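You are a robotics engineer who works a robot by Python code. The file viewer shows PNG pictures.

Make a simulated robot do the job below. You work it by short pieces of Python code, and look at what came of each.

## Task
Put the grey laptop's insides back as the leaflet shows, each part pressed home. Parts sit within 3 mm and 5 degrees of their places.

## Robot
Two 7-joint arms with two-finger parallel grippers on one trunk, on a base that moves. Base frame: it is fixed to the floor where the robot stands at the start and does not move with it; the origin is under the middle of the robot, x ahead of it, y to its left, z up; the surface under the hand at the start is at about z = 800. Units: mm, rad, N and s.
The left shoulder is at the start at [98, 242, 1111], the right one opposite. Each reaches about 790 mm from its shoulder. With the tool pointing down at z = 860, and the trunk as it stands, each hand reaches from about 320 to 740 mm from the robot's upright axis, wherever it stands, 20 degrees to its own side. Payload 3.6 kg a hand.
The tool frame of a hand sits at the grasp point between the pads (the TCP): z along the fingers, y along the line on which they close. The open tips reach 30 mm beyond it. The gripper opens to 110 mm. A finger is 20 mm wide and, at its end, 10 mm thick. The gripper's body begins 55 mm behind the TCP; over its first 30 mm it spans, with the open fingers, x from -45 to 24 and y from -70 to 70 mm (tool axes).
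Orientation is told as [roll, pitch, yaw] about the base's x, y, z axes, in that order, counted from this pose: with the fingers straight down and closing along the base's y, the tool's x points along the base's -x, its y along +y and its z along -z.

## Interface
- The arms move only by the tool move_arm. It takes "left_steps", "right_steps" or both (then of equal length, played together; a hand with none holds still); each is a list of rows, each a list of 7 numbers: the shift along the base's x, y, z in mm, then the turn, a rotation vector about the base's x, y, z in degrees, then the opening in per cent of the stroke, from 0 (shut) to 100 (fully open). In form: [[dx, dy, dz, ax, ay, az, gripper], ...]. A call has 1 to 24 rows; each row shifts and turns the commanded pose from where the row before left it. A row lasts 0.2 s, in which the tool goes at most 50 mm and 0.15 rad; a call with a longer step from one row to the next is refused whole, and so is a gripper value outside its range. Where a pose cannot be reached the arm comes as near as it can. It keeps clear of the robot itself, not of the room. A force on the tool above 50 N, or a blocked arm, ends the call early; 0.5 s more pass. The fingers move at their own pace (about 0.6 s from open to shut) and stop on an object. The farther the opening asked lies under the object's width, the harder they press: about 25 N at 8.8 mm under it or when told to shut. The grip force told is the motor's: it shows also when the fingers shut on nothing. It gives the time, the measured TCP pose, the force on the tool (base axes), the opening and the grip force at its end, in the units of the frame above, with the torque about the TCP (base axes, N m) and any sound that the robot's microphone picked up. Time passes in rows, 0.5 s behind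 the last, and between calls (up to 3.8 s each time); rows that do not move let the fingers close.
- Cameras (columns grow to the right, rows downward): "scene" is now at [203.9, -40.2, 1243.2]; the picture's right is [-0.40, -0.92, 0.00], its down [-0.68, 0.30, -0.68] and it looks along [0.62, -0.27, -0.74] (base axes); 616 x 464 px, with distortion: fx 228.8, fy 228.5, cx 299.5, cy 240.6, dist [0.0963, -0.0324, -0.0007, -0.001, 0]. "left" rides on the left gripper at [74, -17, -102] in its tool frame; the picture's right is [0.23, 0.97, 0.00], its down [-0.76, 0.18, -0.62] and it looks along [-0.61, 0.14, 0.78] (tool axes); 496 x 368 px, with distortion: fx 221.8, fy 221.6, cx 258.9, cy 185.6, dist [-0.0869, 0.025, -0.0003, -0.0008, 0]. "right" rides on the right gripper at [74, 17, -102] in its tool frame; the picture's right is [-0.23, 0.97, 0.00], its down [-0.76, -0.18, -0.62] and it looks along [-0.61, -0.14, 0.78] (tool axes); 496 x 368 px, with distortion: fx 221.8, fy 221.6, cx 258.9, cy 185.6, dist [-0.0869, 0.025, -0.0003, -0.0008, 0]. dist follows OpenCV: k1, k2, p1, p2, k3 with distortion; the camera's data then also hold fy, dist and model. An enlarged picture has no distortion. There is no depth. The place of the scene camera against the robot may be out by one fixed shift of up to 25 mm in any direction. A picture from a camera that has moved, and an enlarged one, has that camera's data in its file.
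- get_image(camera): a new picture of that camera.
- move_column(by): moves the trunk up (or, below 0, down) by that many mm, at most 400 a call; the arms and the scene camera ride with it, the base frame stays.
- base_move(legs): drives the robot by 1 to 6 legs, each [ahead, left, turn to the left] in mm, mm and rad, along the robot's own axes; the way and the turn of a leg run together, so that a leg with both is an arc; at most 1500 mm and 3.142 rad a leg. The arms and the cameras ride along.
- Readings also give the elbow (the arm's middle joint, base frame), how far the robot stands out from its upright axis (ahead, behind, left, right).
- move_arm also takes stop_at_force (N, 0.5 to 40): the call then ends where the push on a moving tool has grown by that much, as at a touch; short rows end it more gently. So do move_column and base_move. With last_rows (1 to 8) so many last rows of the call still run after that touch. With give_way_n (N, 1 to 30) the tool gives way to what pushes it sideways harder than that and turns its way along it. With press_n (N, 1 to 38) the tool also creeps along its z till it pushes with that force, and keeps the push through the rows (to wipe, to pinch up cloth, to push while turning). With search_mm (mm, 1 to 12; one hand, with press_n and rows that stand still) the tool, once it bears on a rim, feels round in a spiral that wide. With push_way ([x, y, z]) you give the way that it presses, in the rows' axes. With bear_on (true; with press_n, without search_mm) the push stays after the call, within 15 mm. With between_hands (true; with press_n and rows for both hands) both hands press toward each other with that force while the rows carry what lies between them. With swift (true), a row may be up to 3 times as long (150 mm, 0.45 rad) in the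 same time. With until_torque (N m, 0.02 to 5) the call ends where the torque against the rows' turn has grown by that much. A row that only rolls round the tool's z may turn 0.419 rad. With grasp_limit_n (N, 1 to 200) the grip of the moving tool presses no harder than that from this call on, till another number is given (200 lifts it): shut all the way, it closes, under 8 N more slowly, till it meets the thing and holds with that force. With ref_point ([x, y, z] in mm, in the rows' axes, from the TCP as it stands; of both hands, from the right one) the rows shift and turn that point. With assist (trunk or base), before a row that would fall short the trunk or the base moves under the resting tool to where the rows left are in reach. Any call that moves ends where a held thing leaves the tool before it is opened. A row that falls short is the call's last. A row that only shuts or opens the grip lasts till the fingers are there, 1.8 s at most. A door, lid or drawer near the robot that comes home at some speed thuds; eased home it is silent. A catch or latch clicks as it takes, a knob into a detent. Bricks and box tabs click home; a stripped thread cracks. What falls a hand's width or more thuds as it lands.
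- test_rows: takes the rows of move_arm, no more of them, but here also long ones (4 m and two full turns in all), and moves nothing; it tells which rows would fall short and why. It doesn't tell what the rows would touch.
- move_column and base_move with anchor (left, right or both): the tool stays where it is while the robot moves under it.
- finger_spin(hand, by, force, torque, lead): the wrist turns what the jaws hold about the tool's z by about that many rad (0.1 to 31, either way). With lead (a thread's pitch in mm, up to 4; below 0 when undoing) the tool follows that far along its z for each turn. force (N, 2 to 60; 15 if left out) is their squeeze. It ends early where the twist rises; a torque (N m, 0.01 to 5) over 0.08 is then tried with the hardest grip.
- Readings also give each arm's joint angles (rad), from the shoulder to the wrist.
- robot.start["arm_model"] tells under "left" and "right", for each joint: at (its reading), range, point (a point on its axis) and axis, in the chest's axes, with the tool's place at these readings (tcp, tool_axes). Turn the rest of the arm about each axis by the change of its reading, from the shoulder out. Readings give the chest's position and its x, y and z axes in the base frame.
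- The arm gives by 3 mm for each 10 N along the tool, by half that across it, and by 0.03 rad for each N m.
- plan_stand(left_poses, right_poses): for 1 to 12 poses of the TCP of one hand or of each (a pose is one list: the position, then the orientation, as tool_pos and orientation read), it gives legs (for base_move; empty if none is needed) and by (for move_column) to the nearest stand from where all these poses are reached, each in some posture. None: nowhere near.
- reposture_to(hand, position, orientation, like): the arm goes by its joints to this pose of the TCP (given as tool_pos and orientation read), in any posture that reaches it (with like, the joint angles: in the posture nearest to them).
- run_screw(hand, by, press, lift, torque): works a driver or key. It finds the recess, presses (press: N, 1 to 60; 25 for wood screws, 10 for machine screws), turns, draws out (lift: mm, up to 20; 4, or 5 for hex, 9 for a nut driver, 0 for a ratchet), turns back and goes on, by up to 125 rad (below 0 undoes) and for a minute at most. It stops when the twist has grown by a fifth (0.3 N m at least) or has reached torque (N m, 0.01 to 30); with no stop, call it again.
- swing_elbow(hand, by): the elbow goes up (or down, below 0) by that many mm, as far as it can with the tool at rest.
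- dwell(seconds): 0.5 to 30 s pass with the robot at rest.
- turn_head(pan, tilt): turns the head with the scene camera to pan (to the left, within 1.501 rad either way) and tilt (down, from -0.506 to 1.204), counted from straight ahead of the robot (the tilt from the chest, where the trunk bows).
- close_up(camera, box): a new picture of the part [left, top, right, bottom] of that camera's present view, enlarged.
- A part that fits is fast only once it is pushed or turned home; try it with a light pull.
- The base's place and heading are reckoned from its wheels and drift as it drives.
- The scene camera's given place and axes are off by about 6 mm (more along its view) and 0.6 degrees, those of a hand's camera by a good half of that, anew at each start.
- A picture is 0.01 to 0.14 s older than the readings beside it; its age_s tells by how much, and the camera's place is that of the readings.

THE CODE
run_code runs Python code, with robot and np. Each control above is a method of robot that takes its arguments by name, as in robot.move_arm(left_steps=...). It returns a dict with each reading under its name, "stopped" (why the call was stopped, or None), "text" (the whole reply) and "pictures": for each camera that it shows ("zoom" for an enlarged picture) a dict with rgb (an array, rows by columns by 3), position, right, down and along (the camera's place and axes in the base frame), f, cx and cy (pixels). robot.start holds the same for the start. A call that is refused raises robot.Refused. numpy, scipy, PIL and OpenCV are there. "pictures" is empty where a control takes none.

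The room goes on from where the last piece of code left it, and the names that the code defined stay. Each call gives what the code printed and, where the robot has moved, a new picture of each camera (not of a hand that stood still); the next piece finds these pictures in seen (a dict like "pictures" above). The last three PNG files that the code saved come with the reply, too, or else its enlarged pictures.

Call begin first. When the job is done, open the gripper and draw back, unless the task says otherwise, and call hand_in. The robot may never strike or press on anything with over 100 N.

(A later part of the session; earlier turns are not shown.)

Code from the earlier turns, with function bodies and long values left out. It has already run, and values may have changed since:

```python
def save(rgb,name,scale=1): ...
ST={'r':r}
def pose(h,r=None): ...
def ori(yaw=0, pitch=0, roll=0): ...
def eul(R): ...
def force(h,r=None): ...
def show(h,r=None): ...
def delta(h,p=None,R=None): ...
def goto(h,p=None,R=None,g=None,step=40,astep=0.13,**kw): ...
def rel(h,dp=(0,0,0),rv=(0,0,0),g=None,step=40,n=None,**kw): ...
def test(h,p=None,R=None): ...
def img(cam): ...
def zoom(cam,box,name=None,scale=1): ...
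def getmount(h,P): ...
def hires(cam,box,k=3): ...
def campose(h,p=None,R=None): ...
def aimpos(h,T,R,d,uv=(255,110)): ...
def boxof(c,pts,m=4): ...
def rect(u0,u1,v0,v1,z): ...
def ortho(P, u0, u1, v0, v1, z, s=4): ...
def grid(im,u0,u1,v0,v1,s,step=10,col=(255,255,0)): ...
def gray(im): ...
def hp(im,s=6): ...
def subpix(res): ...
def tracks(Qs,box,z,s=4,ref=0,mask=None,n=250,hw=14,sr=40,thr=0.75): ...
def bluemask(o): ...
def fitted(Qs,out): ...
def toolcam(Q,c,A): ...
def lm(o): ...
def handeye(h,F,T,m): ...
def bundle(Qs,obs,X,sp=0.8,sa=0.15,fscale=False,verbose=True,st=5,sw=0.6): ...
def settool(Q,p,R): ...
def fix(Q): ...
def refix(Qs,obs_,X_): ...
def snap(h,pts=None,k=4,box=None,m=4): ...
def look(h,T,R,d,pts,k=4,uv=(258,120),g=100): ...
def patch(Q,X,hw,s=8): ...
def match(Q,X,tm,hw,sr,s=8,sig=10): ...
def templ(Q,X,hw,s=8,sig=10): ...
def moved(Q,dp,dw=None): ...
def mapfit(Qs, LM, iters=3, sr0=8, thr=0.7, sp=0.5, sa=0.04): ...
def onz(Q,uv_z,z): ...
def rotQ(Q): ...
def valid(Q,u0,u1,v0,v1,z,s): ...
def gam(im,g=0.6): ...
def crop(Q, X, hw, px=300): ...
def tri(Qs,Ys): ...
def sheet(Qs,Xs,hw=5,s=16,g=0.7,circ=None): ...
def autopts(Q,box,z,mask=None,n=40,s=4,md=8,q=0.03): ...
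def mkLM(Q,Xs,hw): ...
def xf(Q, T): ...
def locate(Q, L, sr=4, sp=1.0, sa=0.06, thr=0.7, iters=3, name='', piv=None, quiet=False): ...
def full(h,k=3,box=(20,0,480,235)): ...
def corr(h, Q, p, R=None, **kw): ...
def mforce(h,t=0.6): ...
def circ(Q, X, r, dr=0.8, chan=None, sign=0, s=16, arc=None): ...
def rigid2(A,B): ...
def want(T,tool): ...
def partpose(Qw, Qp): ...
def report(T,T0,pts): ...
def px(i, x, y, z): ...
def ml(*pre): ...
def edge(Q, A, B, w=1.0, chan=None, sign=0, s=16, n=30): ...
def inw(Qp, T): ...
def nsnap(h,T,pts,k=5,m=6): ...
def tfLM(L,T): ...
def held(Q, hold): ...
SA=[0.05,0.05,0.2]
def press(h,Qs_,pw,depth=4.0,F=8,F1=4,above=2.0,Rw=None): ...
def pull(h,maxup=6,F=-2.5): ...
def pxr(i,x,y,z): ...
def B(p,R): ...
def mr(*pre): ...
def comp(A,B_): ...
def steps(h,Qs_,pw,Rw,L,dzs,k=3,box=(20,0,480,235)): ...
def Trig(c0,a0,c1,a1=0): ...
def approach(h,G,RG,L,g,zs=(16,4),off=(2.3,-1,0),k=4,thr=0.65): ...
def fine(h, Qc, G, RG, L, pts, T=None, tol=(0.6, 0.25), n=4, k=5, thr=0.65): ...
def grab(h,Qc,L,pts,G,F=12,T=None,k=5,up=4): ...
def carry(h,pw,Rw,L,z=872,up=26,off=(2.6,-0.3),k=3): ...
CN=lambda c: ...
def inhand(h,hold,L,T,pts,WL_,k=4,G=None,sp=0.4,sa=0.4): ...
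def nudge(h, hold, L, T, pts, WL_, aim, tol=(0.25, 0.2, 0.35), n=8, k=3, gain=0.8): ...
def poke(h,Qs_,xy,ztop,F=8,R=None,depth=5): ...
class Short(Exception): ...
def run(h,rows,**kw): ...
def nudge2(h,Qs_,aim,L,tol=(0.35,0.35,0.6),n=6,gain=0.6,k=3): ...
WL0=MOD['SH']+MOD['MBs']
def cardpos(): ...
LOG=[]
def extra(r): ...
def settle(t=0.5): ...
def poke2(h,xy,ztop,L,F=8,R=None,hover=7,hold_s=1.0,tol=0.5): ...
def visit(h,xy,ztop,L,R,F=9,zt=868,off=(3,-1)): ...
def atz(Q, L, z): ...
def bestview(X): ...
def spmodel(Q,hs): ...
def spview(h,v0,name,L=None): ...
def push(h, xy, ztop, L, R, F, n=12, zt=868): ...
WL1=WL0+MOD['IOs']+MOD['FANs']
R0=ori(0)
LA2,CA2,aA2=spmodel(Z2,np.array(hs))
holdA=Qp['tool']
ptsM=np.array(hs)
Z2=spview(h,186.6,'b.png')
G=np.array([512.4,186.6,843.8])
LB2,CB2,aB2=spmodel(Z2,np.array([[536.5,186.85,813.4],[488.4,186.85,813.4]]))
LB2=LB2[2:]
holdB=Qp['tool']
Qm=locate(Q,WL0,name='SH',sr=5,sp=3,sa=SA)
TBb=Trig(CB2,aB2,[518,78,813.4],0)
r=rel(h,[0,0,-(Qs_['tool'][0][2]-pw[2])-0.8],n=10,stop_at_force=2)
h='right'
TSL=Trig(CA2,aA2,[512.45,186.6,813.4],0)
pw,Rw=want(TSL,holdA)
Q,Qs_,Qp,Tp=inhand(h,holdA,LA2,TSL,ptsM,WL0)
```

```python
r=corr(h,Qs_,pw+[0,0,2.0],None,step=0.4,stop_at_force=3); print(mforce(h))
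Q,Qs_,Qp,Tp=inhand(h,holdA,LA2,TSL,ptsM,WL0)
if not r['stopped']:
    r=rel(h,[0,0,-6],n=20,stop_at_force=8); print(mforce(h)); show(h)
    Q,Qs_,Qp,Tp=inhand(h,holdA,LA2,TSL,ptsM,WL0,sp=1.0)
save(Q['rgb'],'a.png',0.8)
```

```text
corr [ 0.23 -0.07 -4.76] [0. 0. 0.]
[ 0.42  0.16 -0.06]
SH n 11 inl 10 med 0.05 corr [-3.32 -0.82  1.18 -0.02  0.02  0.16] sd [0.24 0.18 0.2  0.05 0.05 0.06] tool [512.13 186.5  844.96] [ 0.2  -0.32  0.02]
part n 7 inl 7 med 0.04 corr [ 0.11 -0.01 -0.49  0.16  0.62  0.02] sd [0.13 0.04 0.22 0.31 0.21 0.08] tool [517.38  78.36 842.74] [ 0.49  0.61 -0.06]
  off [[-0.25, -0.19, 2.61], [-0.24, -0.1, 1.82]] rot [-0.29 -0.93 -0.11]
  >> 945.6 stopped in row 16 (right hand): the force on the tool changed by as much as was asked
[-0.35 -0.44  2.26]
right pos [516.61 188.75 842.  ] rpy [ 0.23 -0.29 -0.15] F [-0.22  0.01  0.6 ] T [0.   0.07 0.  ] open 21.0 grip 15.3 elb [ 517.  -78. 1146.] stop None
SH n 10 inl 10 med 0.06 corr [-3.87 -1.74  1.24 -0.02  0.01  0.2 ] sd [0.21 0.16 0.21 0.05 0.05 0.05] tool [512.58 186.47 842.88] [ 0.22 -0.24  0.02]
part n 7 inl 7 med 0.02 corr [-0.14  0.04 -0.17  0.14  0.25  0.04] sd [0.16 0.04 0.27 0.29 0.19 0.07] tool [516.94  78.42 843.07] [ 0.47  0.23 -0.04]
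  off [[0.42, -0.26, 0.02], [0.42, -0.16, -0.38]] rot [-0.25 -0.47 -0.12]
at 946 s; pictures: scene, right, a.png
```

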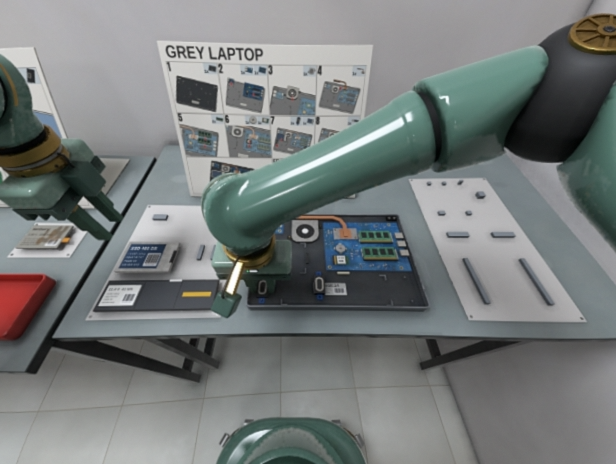

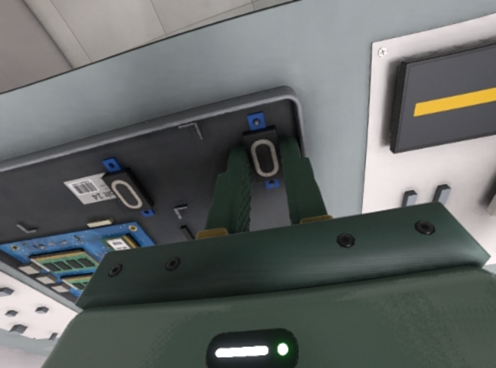

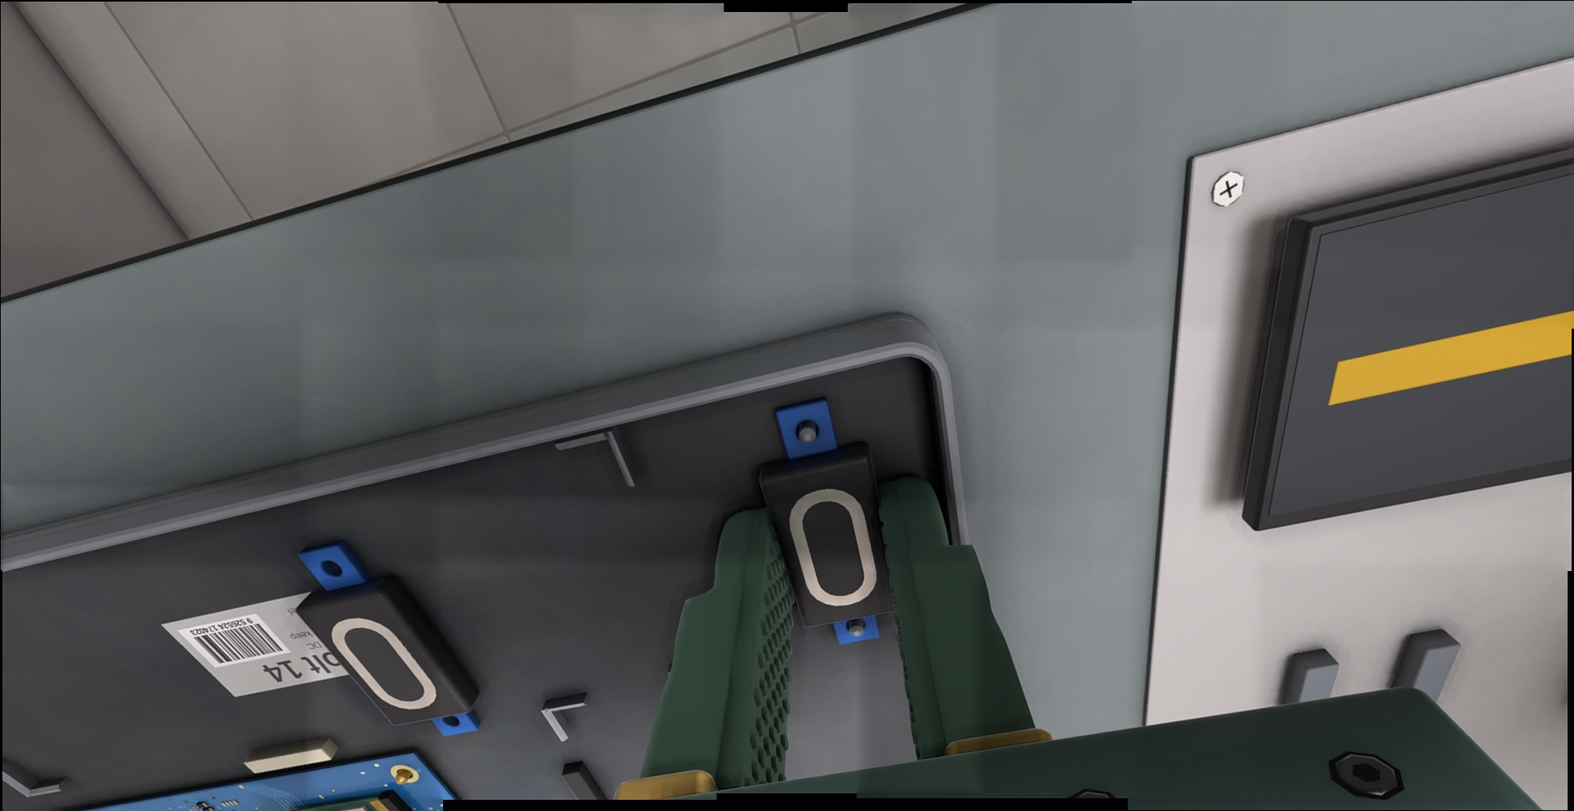

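```python
n0=len(LOG)
r=rel(h,[0,0,0],n=10,press_n=11); print(r[h+'_mean force'])
assert len(LOG)==n0
r=rel(h,[0,0,12],n=18); print(mforce(h))
Q,Qs_,Qp,Tp=inhand(h,holdA,LA2,TSL,ptsM,WL0,sp=1.0)
rel(h,[0,0,30],step=8)
rows=[[0,0,0,0,0,7.5,0]]*23
t=robot.test_rows(right_steps=rows+[[0,0,-40,0,0,7.5,0]]); print(t['text'])
print(ST['r']['text'])
```

```text
[-0.89, -1.41, 9.59]
[-0.15  0.06 -0.25]
SH n 12 inl 11 med 0.06 corr [-2.19 -1.02  0.93 -0.01  0.01  0.08] sd [0.26 0.21 0.21 0.05 0.05 0.07] tool [512.36 185.98 851.03] [ 0.2  -0.25 -0.03]
part n 9 inl 8 med 0.04 corr [-0.04 -0.01 -0.36  0.02  0.03 -0.  ] sd [0.18 0.05 0.3  0.31 0.21 0.08] tool [516.92  78.44 842.88] [ 0.35  0.02 -0.08]
  off [[0.11, -0.72, 8.27], [0.11, -0.61, 8.04]] rot [-0.15 -0.27 -0.13]
every row is in reach
time_s: 954.2
left_tool_pos: [719.1, 162.7, 930.7]
left_orientation: [-0.003, -0.004, -1.984]
left_wrist_force: [0.0, 0.3, -0.3]
left_ft_torque: [-0.01, 0.02, -0.02]
left_opening: 29.3
left_grasp_force: 0.1
left_joint angles: [1.873, 1.101, -1.639, 1.969, 2.218, -1.895, -0.082]
left_elbow: [613.8, 435.4, 1123.9]
right_tool_pos: [548.5, -39.3, 880.6]
right_orientation: [0.003, -0.005, -0.421]
right_wrist_force: [0.8, -0.3, -0.1]
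right_ft_torque: [-0.03, 0.01, 0.01]
right_opening: 21.0
right_grasp_force: 14.8
right_joint angles: [2.021, 0.017, -1.918, 1.785, 2.129, -1.408, 2.096]
right_elbow: [436.7, -288.3, 1171.4]
right joints allow a turn about the tool's z of: [1.571, -5.76]
trunk travel left (down, up): [-229.0, 534.0]
robot x, y, heading: [158.6, 82.1, -0.428]
stands out: [531.0, 312.0, 574.0, 304.0]
chest position: [232.8, 47.4, 1116.1]
chest axes: [[0.8879, -0.4043, -0.2195], [0.4144, 0.9101, -0.0002], [0.1998, -0.0908, 0.9756]]
head pan, tilt: [0.0, 0.951]
at 954 s; pictures: scene, right, 4850_zoom.png, 4851_zoom.png, 4852_zoom.png
```

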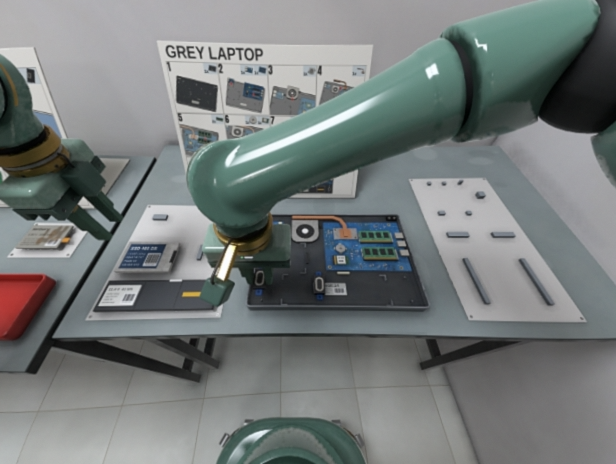

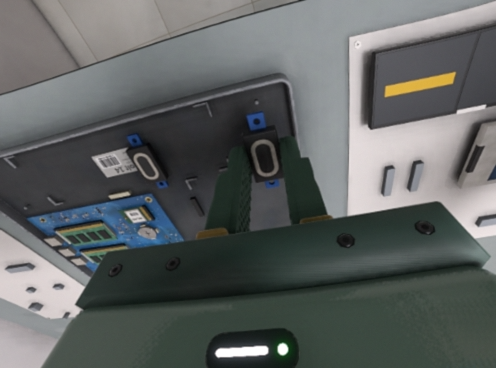

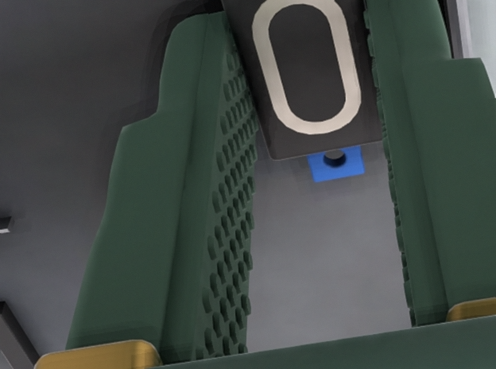

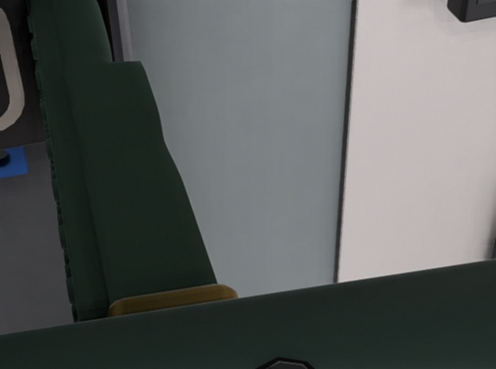

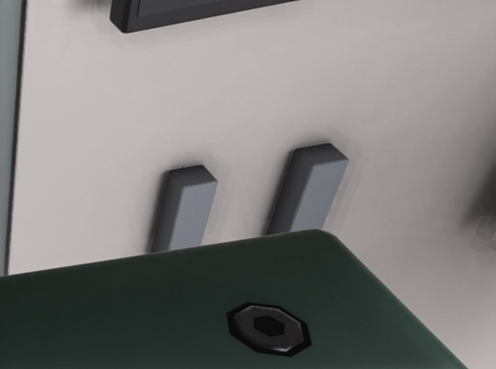

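```python
p=pose(h)[0]
goto(h,p,ori(90)); goto(h,p,ori(179.9)); settle(); show(h)
TSL2=Trig(CA2,aA2,[512.45,186.6,813.4],180); pw2,Rw2=want(TSL2,holdA); print(pw2,eul(Rw2))
Q=full(h,3); Qs_=locate(Q,WL1,name='SH',sa=SA,sp=3,sr=6)
Q,Qs_=steps(h,Qs_,pw2,Rw2,WL1,(14,7))
Qs_=nudge2(h,Qs_,pw2+[0,0,7],WL1,tol=(0.4,0.4,0.8),n=4)
Q,Qs_,Qp,Tp=inhand(h,holdA,LA2,TSL2,ptsM,WL1)
save(Q['rgb'],'a.png',0.8)
e=np.array([Tp[0]@p+Tp[1]-(TSL2[0]@p+TSL2[1]) for p in ptsM]); assert np.abs(e[:,:2]).max()<0.8
r=corr(h,Qs_,pw2+[0,0,2.0],None,step=0.4,stop_at_force=3); print(mforce(h))
Q,Qs_,Qp,Tp=inhand(h,holdA,LA2,TSL2,ptsM,WL1)
if not r['stopped']:
    r=rel(h,[0,0,-6],n=20,stop_at_force=8); print(mforce(h)); show(h)
    Q,Qs_,Qp,Tp=inhand(h,holdA,LA2,TSL2,ptsM,WL1,sp=1.0)
save(Q['rgb'],'a.png',0.8)
```

```text
right pos [517.17 187.25 880.9 ] rpy [ -0.11  -0.4  179.53] F [ 0.6   0.38 -0.4 ] T [-0.01  0.01 -0.01] open 21.0 grip 14.6 elb [ 515. -104. 1048.] stop None
[512.49 186.62 843.24] [   0.33   -0.01 -179.89]
SH n 13 inl 11 med 0.04 corr [-4.15 -1.27  0.66  0.02  0.    0.16] sd [0.15 0.15 0.14 0.04 0.05 0.02] tool [512.47 186.46 881.32] [ -0.03  -0.44 179.67]
corr [  0.01   0.15 -24.09] [-0.37 -0.43  0.44]
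SH n 7 inl 6 med 0.06 corr [-3.34 -2.05 -0.15  0.03 -0.    0.24] sd [0.14 0.15 0.14 0.05 0.05 0.03] tool [512.64 186.29 856.93] [   0.11   -0.03 -179.85]
   err [ 0.16 -0.33 13.69]
corr [-0.16  0.33 -6.69] [-0.22 -0.01 -0.04]
SH n 6 inl 5 med 0.03 corr [-3.16 -1.5   0.81 -0.01  0.01  0.2 ] sd [0.12 0.13 0.12 0.04 0.05 0.03] tool [512.08 187.04 850.38] [   0.47    0.02 -179.89]
   err [-0.4   0.43  7.15]
  to go [ 0.4  -0.43 -0.15]
  to go [-0.6   0.31  0.06]
  to go [-0.06  0.11 -0.43]
SH n 6 inl 5 med 0.02 corr [-3.98 -0.31  0.1   0.01  0.    0.19] sd [0.12 0.13 0.12 0.04 0.05 0.03] tool [512.57 186.52 850.67] [   0.51    0.05 -179.88]
part n 9 inl 8 med 0.08 corr [-0.09  0.12 -0.29  0.46  0.12 -0.01] sd [0.14 0.04 0.24 0.31 0.19 0.07] tool [516.92  78.34 842.94] [ 0.79  0.11 -0.09]
  off [[0.02, -0.08, 7.76], [0.02, -0.06, 7.71]] rot [0.28 0.06 0.02]
corr [-0.08  0.1  -5.44] [0. 0. 0.]
[ 0.11 -0.06  0.07]
SH only 0 landmarks
part n 8 inl 7 med 0.07 corr [-0.19  0.11 -0.11  0.37  0.    0.13] sd [0.15 0.04 0.26 0.31 0.19 0.08] tool [516.76  78.37 843.12] [ 0.7  -0.01  0.05]
Traceback (most recent call last):
  File "code135", line 11, in <module>
    Q,Qs_,Qp,Tp=inhand(h,holdA,LA2,TSL2,ptsM,WL1)
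                ~~~~~~^^^^^^^^^^^^^^^^^^^^^^^^^^^
  File "code67", line 4, in inhand
    Qp=locate(held(Q,hold),L,name='part',thr=0.6,sp=sp,sa=sa,piv=hold[0]-[0,0,30]); Tp=partpose(Qs_,Qp); report(Tp,T,pts); return Q,Qs_,Qp,Tp
                                                                                       ~~~~~~~~^^^^^^^^
  File "code36", line 8, in partpose
    R=camR(Qw).T@camR(Qp); return R, Qw['position']-R@Qp['position']
      ~~~~^^^^
  File "code4", line 5, in camR
    M=np.array([p['right'],p['down'],p['along']],float)
                ~^^^^^^^^^
TypeError: 'NoneType' object is not subscriptable
at 971 s; pictures: scene, right, a.png
```

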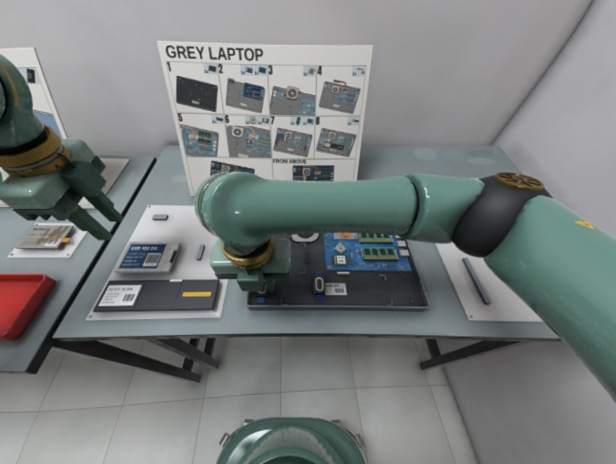

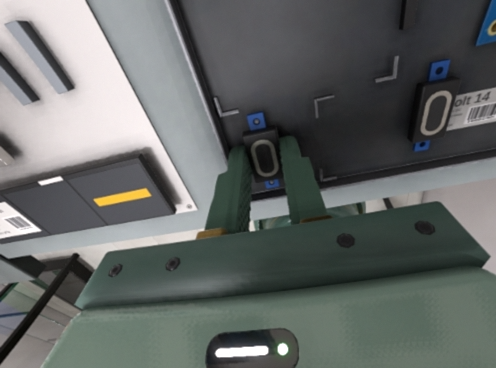

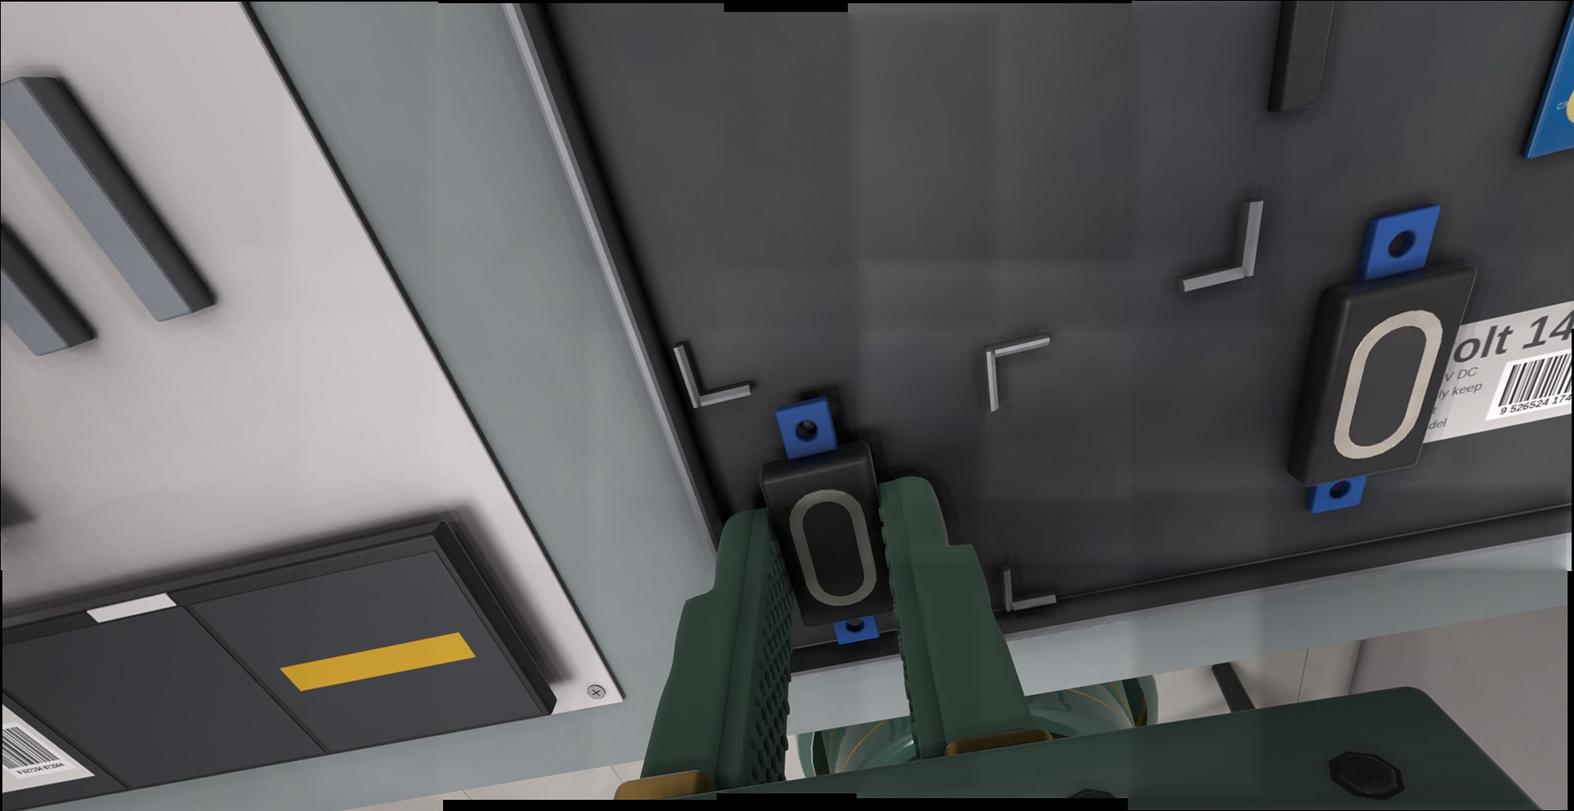

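```python
r=rel(h,[0,0,-6],n=20,stop_at_force=8); print(mforce(h)); show(h)
n0=len(LOG)
if not any('snap' in ' '.join(l) for _,l in LOG[-2:]):
    r=rel(h,[0,0,0],n=10,press_n=11); print(r[h+'_mean force'])
Q=full(h,4); Qs_=locate(Q,WL1,name='SH',sa=SA,sp=3,sr=7)
save(Q['rgb'],'a.png',0.8)
```

```text
>> 974.3 stopped in row 16 (right hand): the force on the tool changed by as much as was asked
[ 0.07 -0.24  1.24]
right pos [516.13 187.87 842.1 ] rpy [  0.46   0.   179.88] F [-0.47 -0.43  0.3 ] T [-0.01 -0.   -0.02] open 21.0 grip 14.3 elb [ 510.  -96. 1017.] stop None
[-1.14, -1.26, 9.95]
SH n 5 inl 4 med 0.03 corr [-3.74 -1.21  0.99 -0.01  0.01  0.11] sd [0.12 0.13 0.13 0.04 0.05 0.03] tool [512.46 186.82 842.53] [   0.45    0.16 -179.86]
at 977 s; pictures: scene, right, a.png
```

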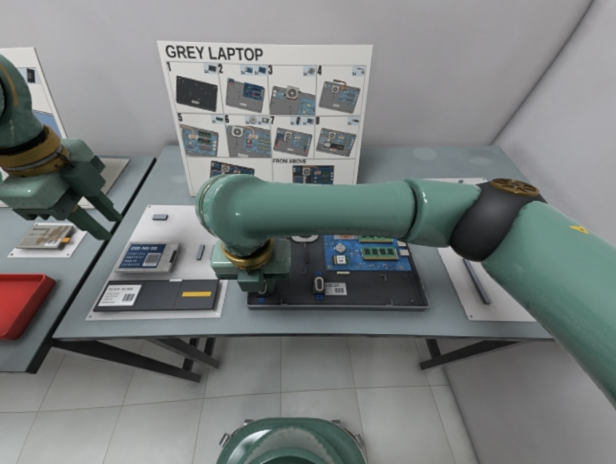

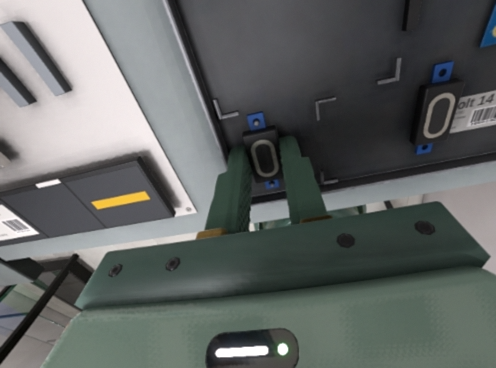

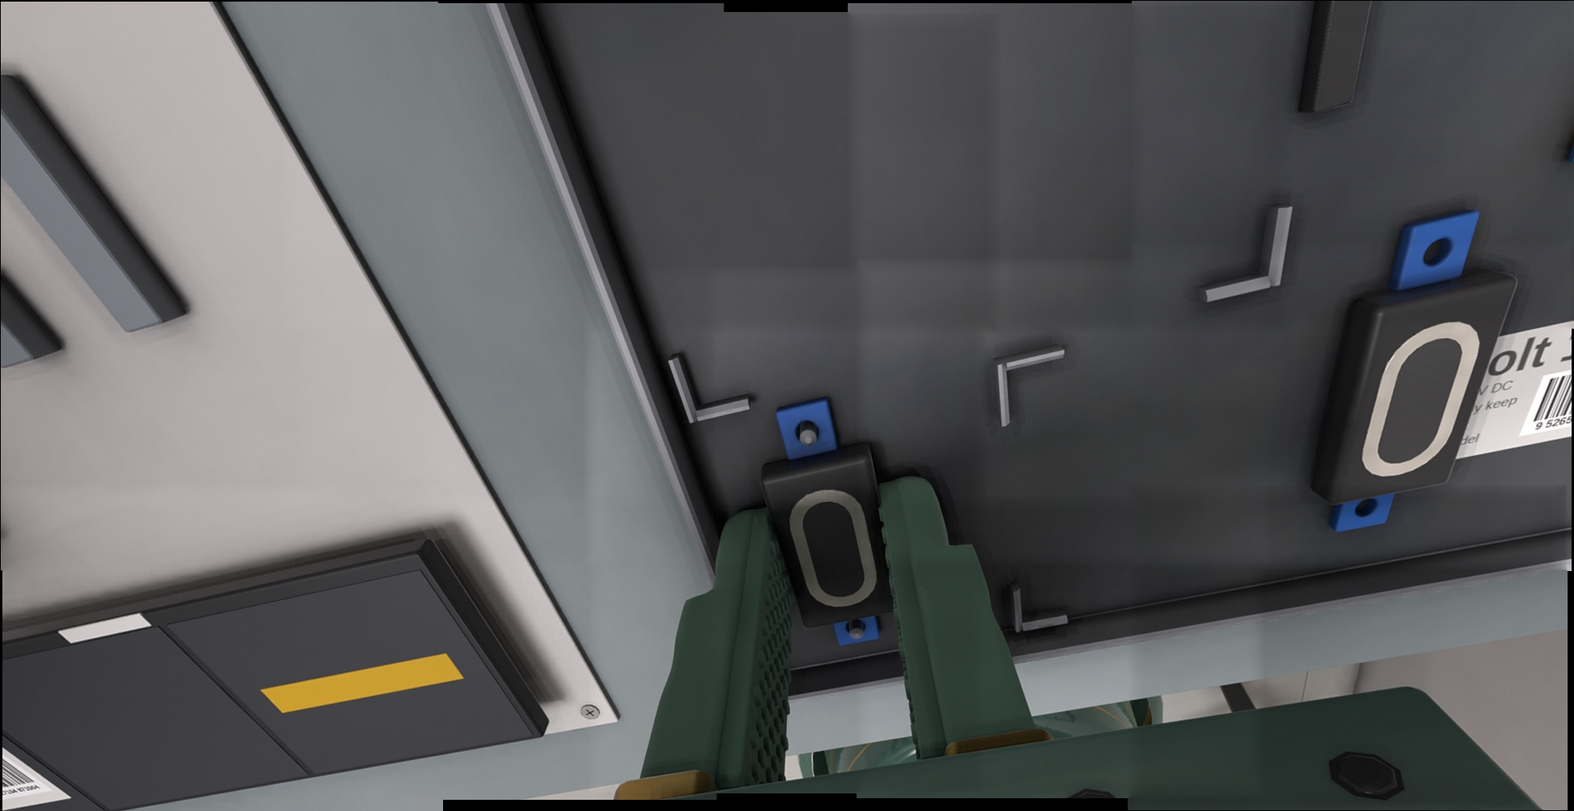

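```python
rel(h,[0,0,2.6],n=4); print(mforce(h))
rel(h,g=22.5,n=5); print(mforce(h)); show(h)
r=rel(h,[0,0,10],n=12,stop_at_force=3); rel(h,[0,0,32],step=8)
p=pose(h)[0]
goto(h,p,ori(90),g=32); goto(h,p,ori(0)); goto(h,[522,78,880],R0,step=25); goto(h,[522,78,866],R0,step=10); settle(); show(h)
Q=full(h,4); Qs_=locate(Q,WL0,name='SH',sa=SA,sp=3,sr=7)
Z=snap(h,np.array([[550,95,811],[550,62,811],[486,95,820],[486,62,820]],float),k=6,m=4)
Z2=dict(Z); Z2.update(position=Qs_['position'],right=Qs_['right'],down=Qs_['down'],along=Qs_['along'])
save(np.hstack([grid(ortho(Z2,484,554,58,98,z,14),484,554,58,98,14,step=5) for z in (813.4,819.5)]),'b.png')
save(Q['rgb'],'a.png',0.8)
```

```text
[0.53 0.65 4.22]
[-0.02  0.09  0.23]
right pos [515.18 187.78 842.  ] rpy [  0.57   0.11 179.88] F [ 0.4  -0.15 -0.7 ] T [-0.    0.01  0.  ] open 25.2 grip 0.0 elb [ 512.  -99. 1017.] stop None
right pos [521.8   77.41 866.3 ] rpy [-0.06  0.23  0.02] F [-0.71  0.12  0.3 ] T [-0.01 -0.   -0.02] open 34.9 grip 0.0 elb [ 510. -189. 1168.] stop None
SH n 27 inl 19 med 0.09 corr [-3.16 -0.73  0.42 -0.07  0.01  0.14] sd [0.1  0.08 0.08 0.02 0.04 0.01] tool [519.1   76.5  866.65] [-0.14  0.24  0.13]
at 994 s; pictures: scene, right, b.png, a.png
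```

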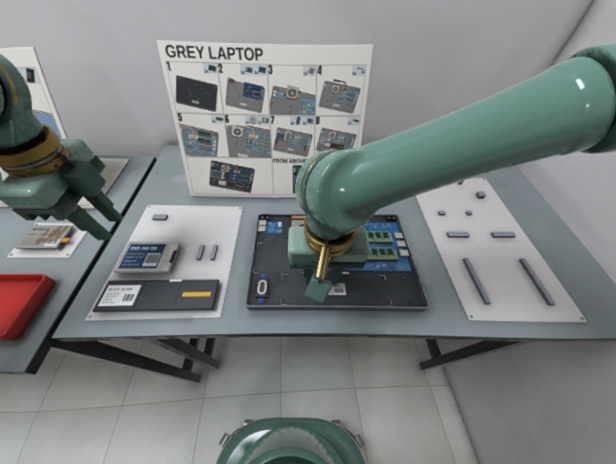

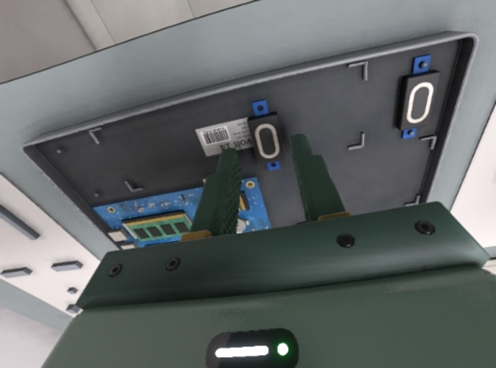

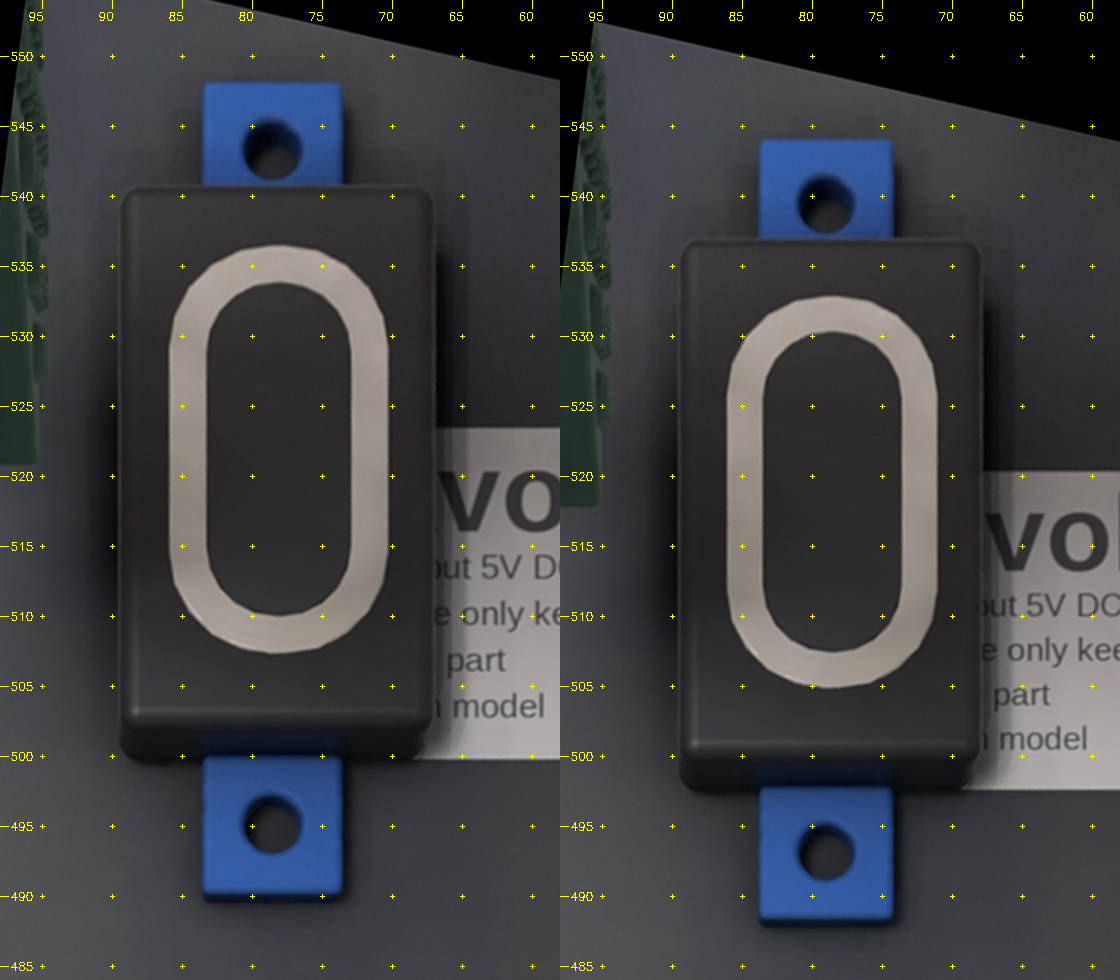

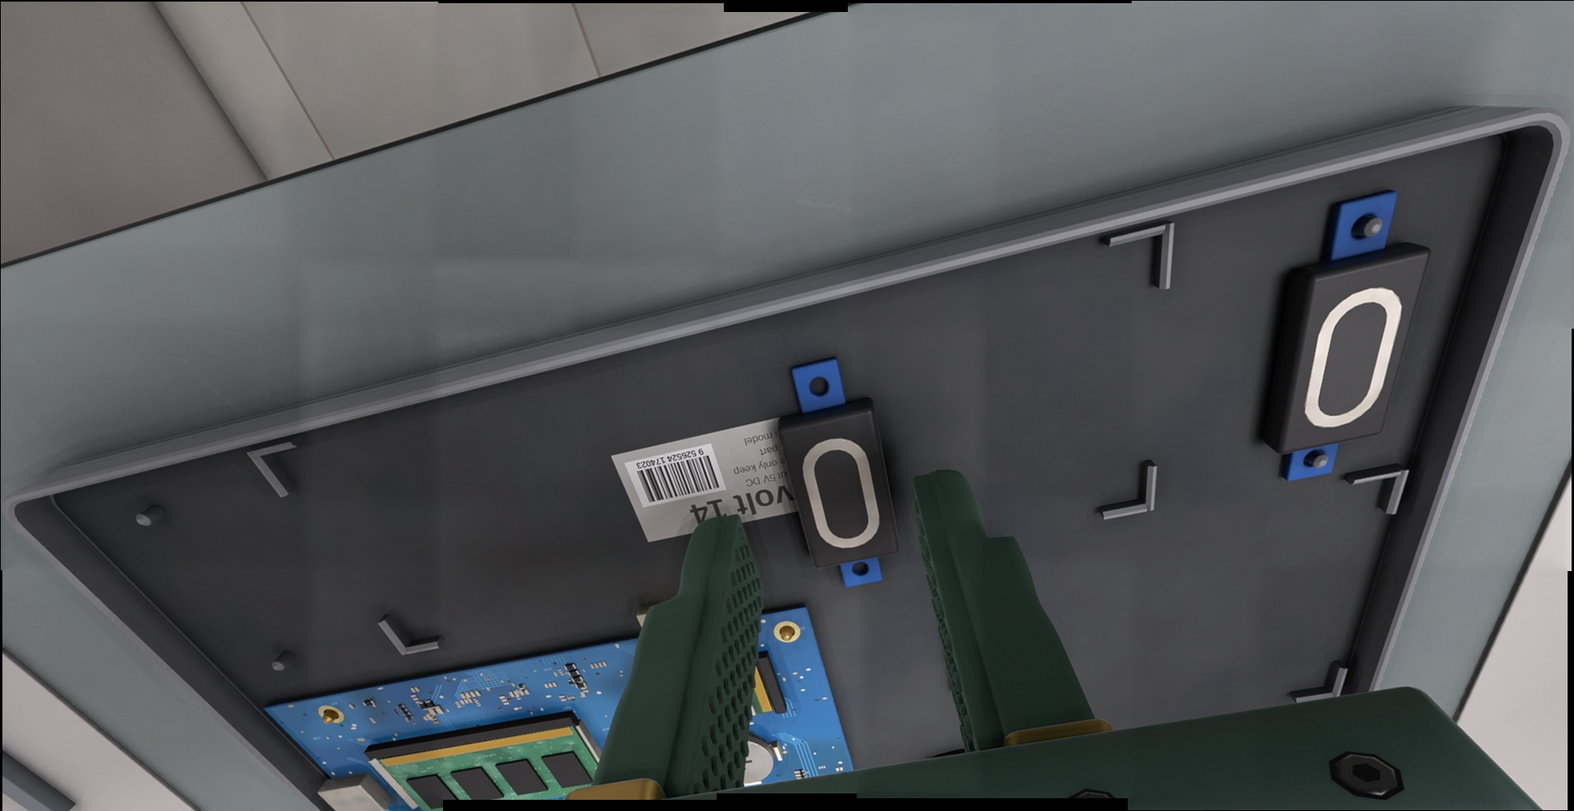

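```python
hs=[]
for X in ([543.4,78.55,813.4],[495.2,78.55,813.4]):
    c,r_,e=circ(Z2,X,2.1,dr=0.6,chan=[-1,0,1],sign=1); print(c,r_,e); hs.append(c)
LB3,CB3,aB3=spmodel(Z2,np.array(hs)); ptsB=np.array(hs); print(CB3,aB3)
G=np.array([CB3[0],CB3[1],843.8]); RG=ori(aB3)
for dz in (8,2.5,0):
    corr(h,Qs_,G+[0,0,dz],RG,step=3 if dz>5 else 1,stop_at_force=3); settle()
    Q=full(h,3); Qs_=locate(Q,WL0,name='SH',sa=SA,sp=3,sr=7)
Qs_=nudge2(h,Qs_,G,WL0,tol=(0.8,0.8,0.6),n=3)
r=rel(h,g=0,n=8,grasp_limit_n=18); print(mforce(h)); show(h)
Q=full(h,4); Qm=locate(Q,WL0,name='SH',sr=7,sp=3,sa=SA)
Qp=locate(Qm,LB3,name='closed',sr=3,sp=[1,1,0.05],sa=[0.02,0.02,1],thr=0.6,piv=G-[0,0,30]); holdB=Qp['tool']
r=rel(h,[0,0,4],n=6); print(mforce(h,1.0)); show(h)
Q=full(h,4); Qp=locate(held(Q,holdB),LB3,name='lifted',thr=0.6,sp=0.5,sa=0.3,sr=3,piv=G-[0,0,30])
TSR=Trig(CB3,aB3,[512.4,-88.45,813.4],0); pw,Rw=want(TSR,holdB); print(pw,eul(Rw))
Q,Qs_=carry(h,pw,Rw,WL0,z=870,up=20,off=(3,0))
Q,Qs_=steps(h,Qs_,pw,Rw,WL0,(12,7))
Qs_=nudge2(h,Qs_,pw+[0,0,7],WL0,tol=(0.4,0.4,0.8),n=4)
Q,Qs_,Qp,Tp=inhand(h,holdB,LB3,TSR,ptsB,WL0)
save(Q['rgb'],'a.png',0.8)
```

```text
[543.3   78.59 813.4 ] 2.093990430571925 0.021666657726047145
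[495.14  78.6  813.4 ] 2.055357407283125 0.020481004350722642
[519.22  78.59 813.4 ] -0.012070690804124998
corr [  0.12   2.09 -14.85] [ 0.14 -0.24 -0.14]
SH n 26 inl 19 med 0.07 corr [-3.51 -1.4   0.56 -0.08 -0.03  0.14] sd [0.1  0.06 0.08 0.02 0.04 0.01] tool [520.11  78.86 851.69] [-0.16  0.24  0.13]
corr [-0.89 -0.27 -5.39] [ 0.16 -0.24 -0.14]
SH n 22 inl 16 med 0.06 corr [-2.96 -1.76  0.66 -0.09  0.    0.25] sd [0.1  0.07 0.08 0.02 0.04 0.01] tool [518.15  78.11 846.27] [ 0.35 -0.29  0.11]
corr [ 1.07  0.48 -2.47] [-0.35  0.29 -0.12]
SH n 22 inl 16 med 0.11 corr [-3.86 -1.7   1.15  0.04  0.03  0.19] sd [0.09 0.08 0.07 0.02 0.04 0.02] tool [519.97  78.75 843.8 ] [-0.17  0.33 -0.4 ]
  to go [-0.75 -0.16  0.  ]
[ 0.15  0.07 -0.16]
right pos [521.72  80.55 843.4 ] rpy [-0.23 -0.06 -0.49] F [-0.54 -0.02  0.  ] T [0.01 0.   0.02] open 21.0 grip 16.4 elb [ 513. -181. 1153.] stop None
SH n 23 inl 17 med 0.12 corr [-2.57 -2.08  0.87 -0.    0.01  0.18] sd [0.09 0.07 0.07 0.02 0.04 0.02] tool [519.57  78.97 844.17] [-0.22 -0.04 -0.4 ]
closed n 9 inl 5 med 0.24 corr [-0.7  -0.07 -0.1   0.    0.02  0.35] sd [0.04 0.03 0.05 0.02 0.02 0.08] tool [518.88  78.9  844.08] [-0.22 -0.02 -0.05]
[-0.41 -0.11 -0.24]
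right pos [522.63  80.96 847.6 ] rpy [-0.23 -0.06 -0.49] F [-0.34  0.51  0.5 ] T [ 0.01 -0.03  0.02] open 21.0 grip 16.3 elb [ 513. -178. 1156.] stop None
lifted n 9 inl 8 med 0.04 corr [ 0.36 -0.09 -0.77  0.06  0.49 -0.04] sd [0.15 0.04 0.25 0.25 0.17 0.08] tool [519.5   78.79 843.3 ] [-0.15  0.47 -0.08]
[512.06 -88.14 844.08] [-0.22 -0.02 -0.03]
right pos [515.   -88.54 870.5 ] rpy [ 0.    0.34 -0.2 ] F [0.65 0.51 0.4 ] T [-0.    0.01  0.  ] open 21.0 grip 16.1 elb [ 413. -340. 1157.] stop None
SH n 32 inl 21 med 0.13 corr [-2.83 -1.08  0.75  0.01  0.05  0.25] sd [0.12 0.13 0.12 0.04 0.03 0.02] tool [512.29 -89.26 870.74] [-0.01  0.42  0.09]
corr [ -0.23   1.12 -14.67] [-0.21 -0.44 -0.12]
SH n 27 inl 18 med 0.10 corr [-3.67 -0.73  1.06 -0.02  0.07  0.19] sd [0.12 0.14 0.1  0.03 0.04 0.03] tool [511.3  -88.19 856.42] [-0.05 -0.02  0.15]
   err [-0.76 -0.05 12.35]
corr [ 0.76  0.05 -5.35] [-0.16  0.   -0.19]
SH n 24 inl 16 med 0.14 corr [-3.71 -0.86  0.8  -0.07  0.08  0.29] sd [0.12 0.14 0.1  0.03 0.04 0.03] tool [512.34 -87.8  851.21] [-0.5   0.03  0.18]
   err [0.28 0.34 7.13]
  to go [-0.28 -0.34 -0.13]
SH n 24 inl 16 med 0.12 corr [-3.72 -0.92  0.81 -0.07  0.09  0.29] sd [0.13 0.14 0.1  0.03 0.04 0.03] tool [512.32 -87.84 851.21] [-0.49  0.04  0.18]
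part n 9 inl 8 med 0.06 corr [ 0.21 -0.07 -0.54  0.03  0.68  0.  ] sd [0.16 0.05 0.26 0.32 0.19 0.09] tool [519.45  78.82 843.54] [-0.19  0.66 -0.04]
  off [[0.01, 0.31, 7.94], [0.02, 0.13, 7.42]] rot [-0.3  -0.62  0.21]
at 1012 s; pictures: scene, right, a.png
```

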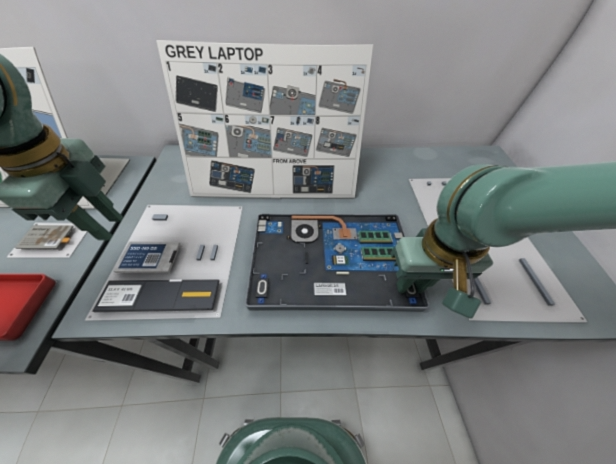

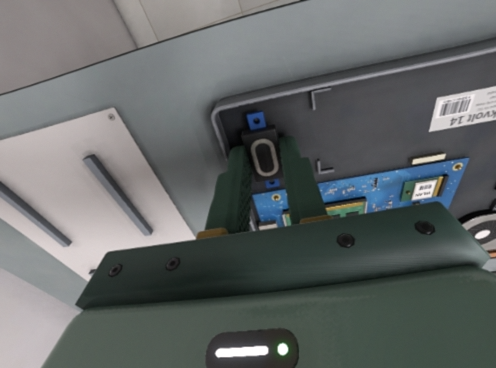

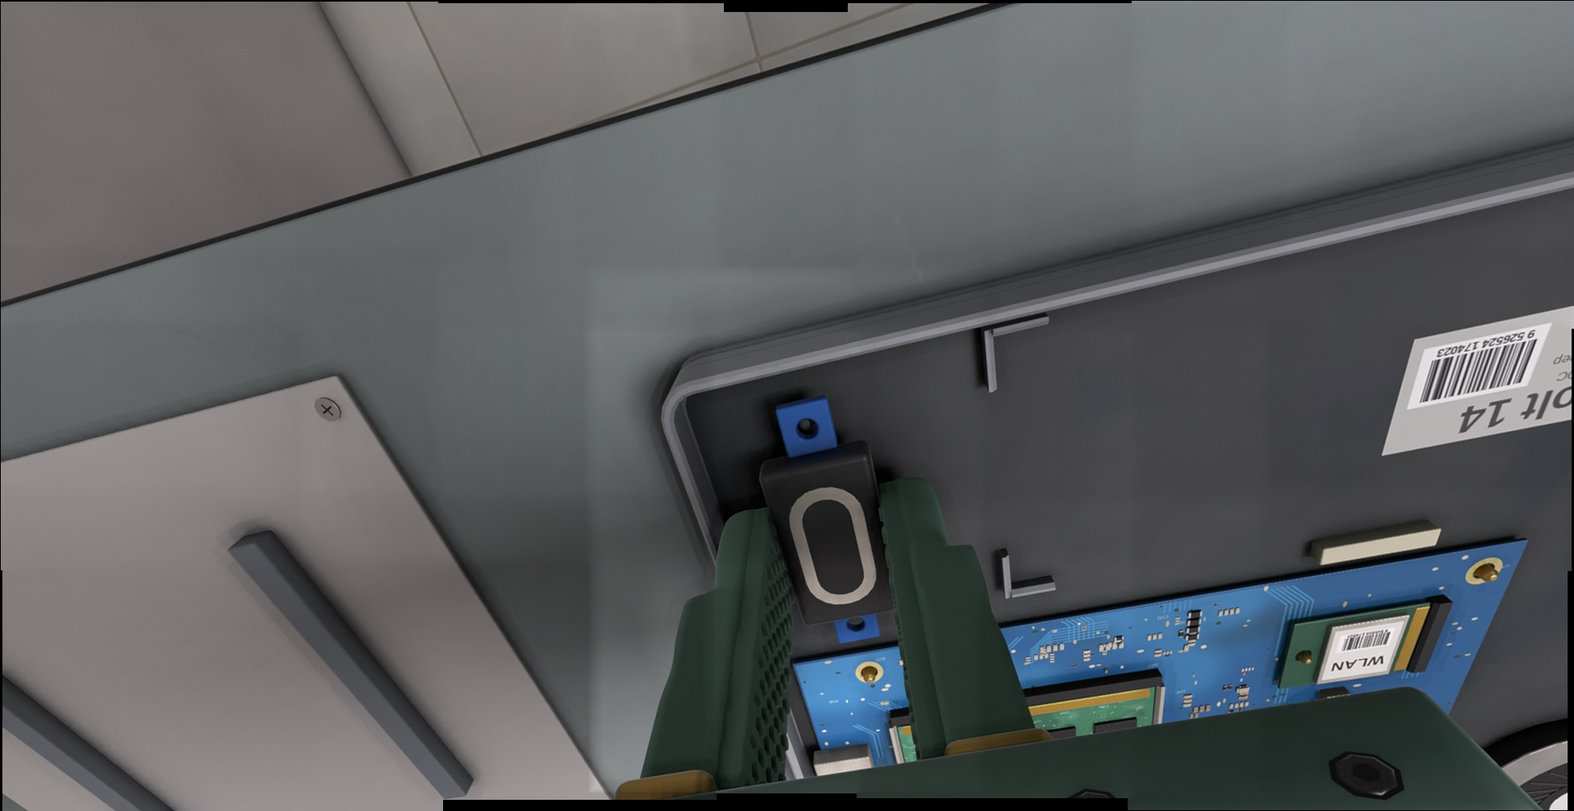

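```python
n0=len(LOG)
r=corr(h,Qs_,pw+[0.1,0,1.5],None,step=0.4,stop_at_force=3); print(mforce(h))
Q,Qs_,Qp,Tp=inhand(h,holdB,LB3,TSR,ptsB,WL0)
assert not r['stopped']
r=rel(h,[0,0,-6],n=20,stop_at_force=8); print(mforce(h)); show(h)
Q,Qs_,Qp,Tp=inhand(h,holdB,LB3,TSR,ptsB,WL0,sp=1.0)
rel(h,g=22.5,n=5); print(mforce(h)); show(h)
r=rel(h,[0,0,14],n=14,stop_at_force=3)
if not any('snap' in ' '.join(l) for _,l in LOG[n0:]):
    s_=push(h,(512.4,-88.45),819.3,WL0,R0,24,n=14)
```

```text
corr [-0.16 -0.3  -5.64] [0. 0. 0.]
[-0.06 -0.07 -0.01]
SH n 20 inl 14 med 0.05 corr [-2.91 -1.47  0.53 -0.06  0.03  0.23] sd [0.13 0.15 0.1  0.03 0.04 0.03] tool [512.92 -87.9  845.46] [-0.53 -0.02  0.18]
part n 7 inl 7 med 0.05 corr [ 0.15 -0.06 -0.43  0.02  0.65 -0.  ] sd [0.18 0.05 0.29 0.34 0.19 0.11] tool [519.37  78.83 843.65] [-0.2   0.62 -0.05]
  off [[0.71, 0.23, 2.09], [0.71, 0.05, 1.55]] rot [-0.33 -0.64  0.22]
  >> 1019.7 stopped in row 18 (right hand): the force on the tool changed by as much as was asked
[ 1.67 -0.09  1.2 ]
right pos [516.32 -86.1  842.5 ] rpy [-0.4  -0.06 -0.03] F [1.67 0.42 1.6 ] T [ 0.05 -0.02  0.  ] open 21.0 grip 15.8 elb [ 418. -337. 1144.] stop None
SH n 21 inl 15 med 0.06 corr [-3.   -2.18  0.9  -0.04  0.03  0.21] sd [0.12 0.14 0.09 0.03 0.04 0.03] tool [512.48 -88.22 843.29] [-0.51 -0.02  0.18]
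part n 7 inl 7 med 0.03 corr [ 0.34 -0.09 -0.77  0.01  0.23  0.05] sd [0.15 0.04 0.26 0.29 0.2  0.07] tool [519.34  78.81 843.3 ] [-0.21  0.21  0.01]
  off [[0.08, -0.08, 0.09], [0.08, -0.22, -0.11]] rot [-0.3  -0.23  0.17]
[-0.23  0.04  0.39]
right pos [516.02 -85.68 842.5 ] rpy [-0.4  -0.06 -0.03] F [0.02 0.45 0.2 ] T [ 0.01 -0.02 -0.03] open 25.2 grip 0.1 elb [ 418. -338. 1146.] stop None
corr [-0.08 -1.53 -0.78] [ 0.47  0.04 -0.07]
corr [ 0.34  0.18 -4.34] [0. 0. 0.]
  >> 1034.5 stopped in row 20 (right hand): the force on the tool changed by as much as was asked
no snap F [-0.3  -0.46  1.85] tip at [512.6  -88.83 819.18]
steady [-1.65, -3.34, 22.51]
=> no snap
at 1040 s; pictures: scene, right, 5232_zoom.png, 5233_zoom.png, 5234_zoom.png
```

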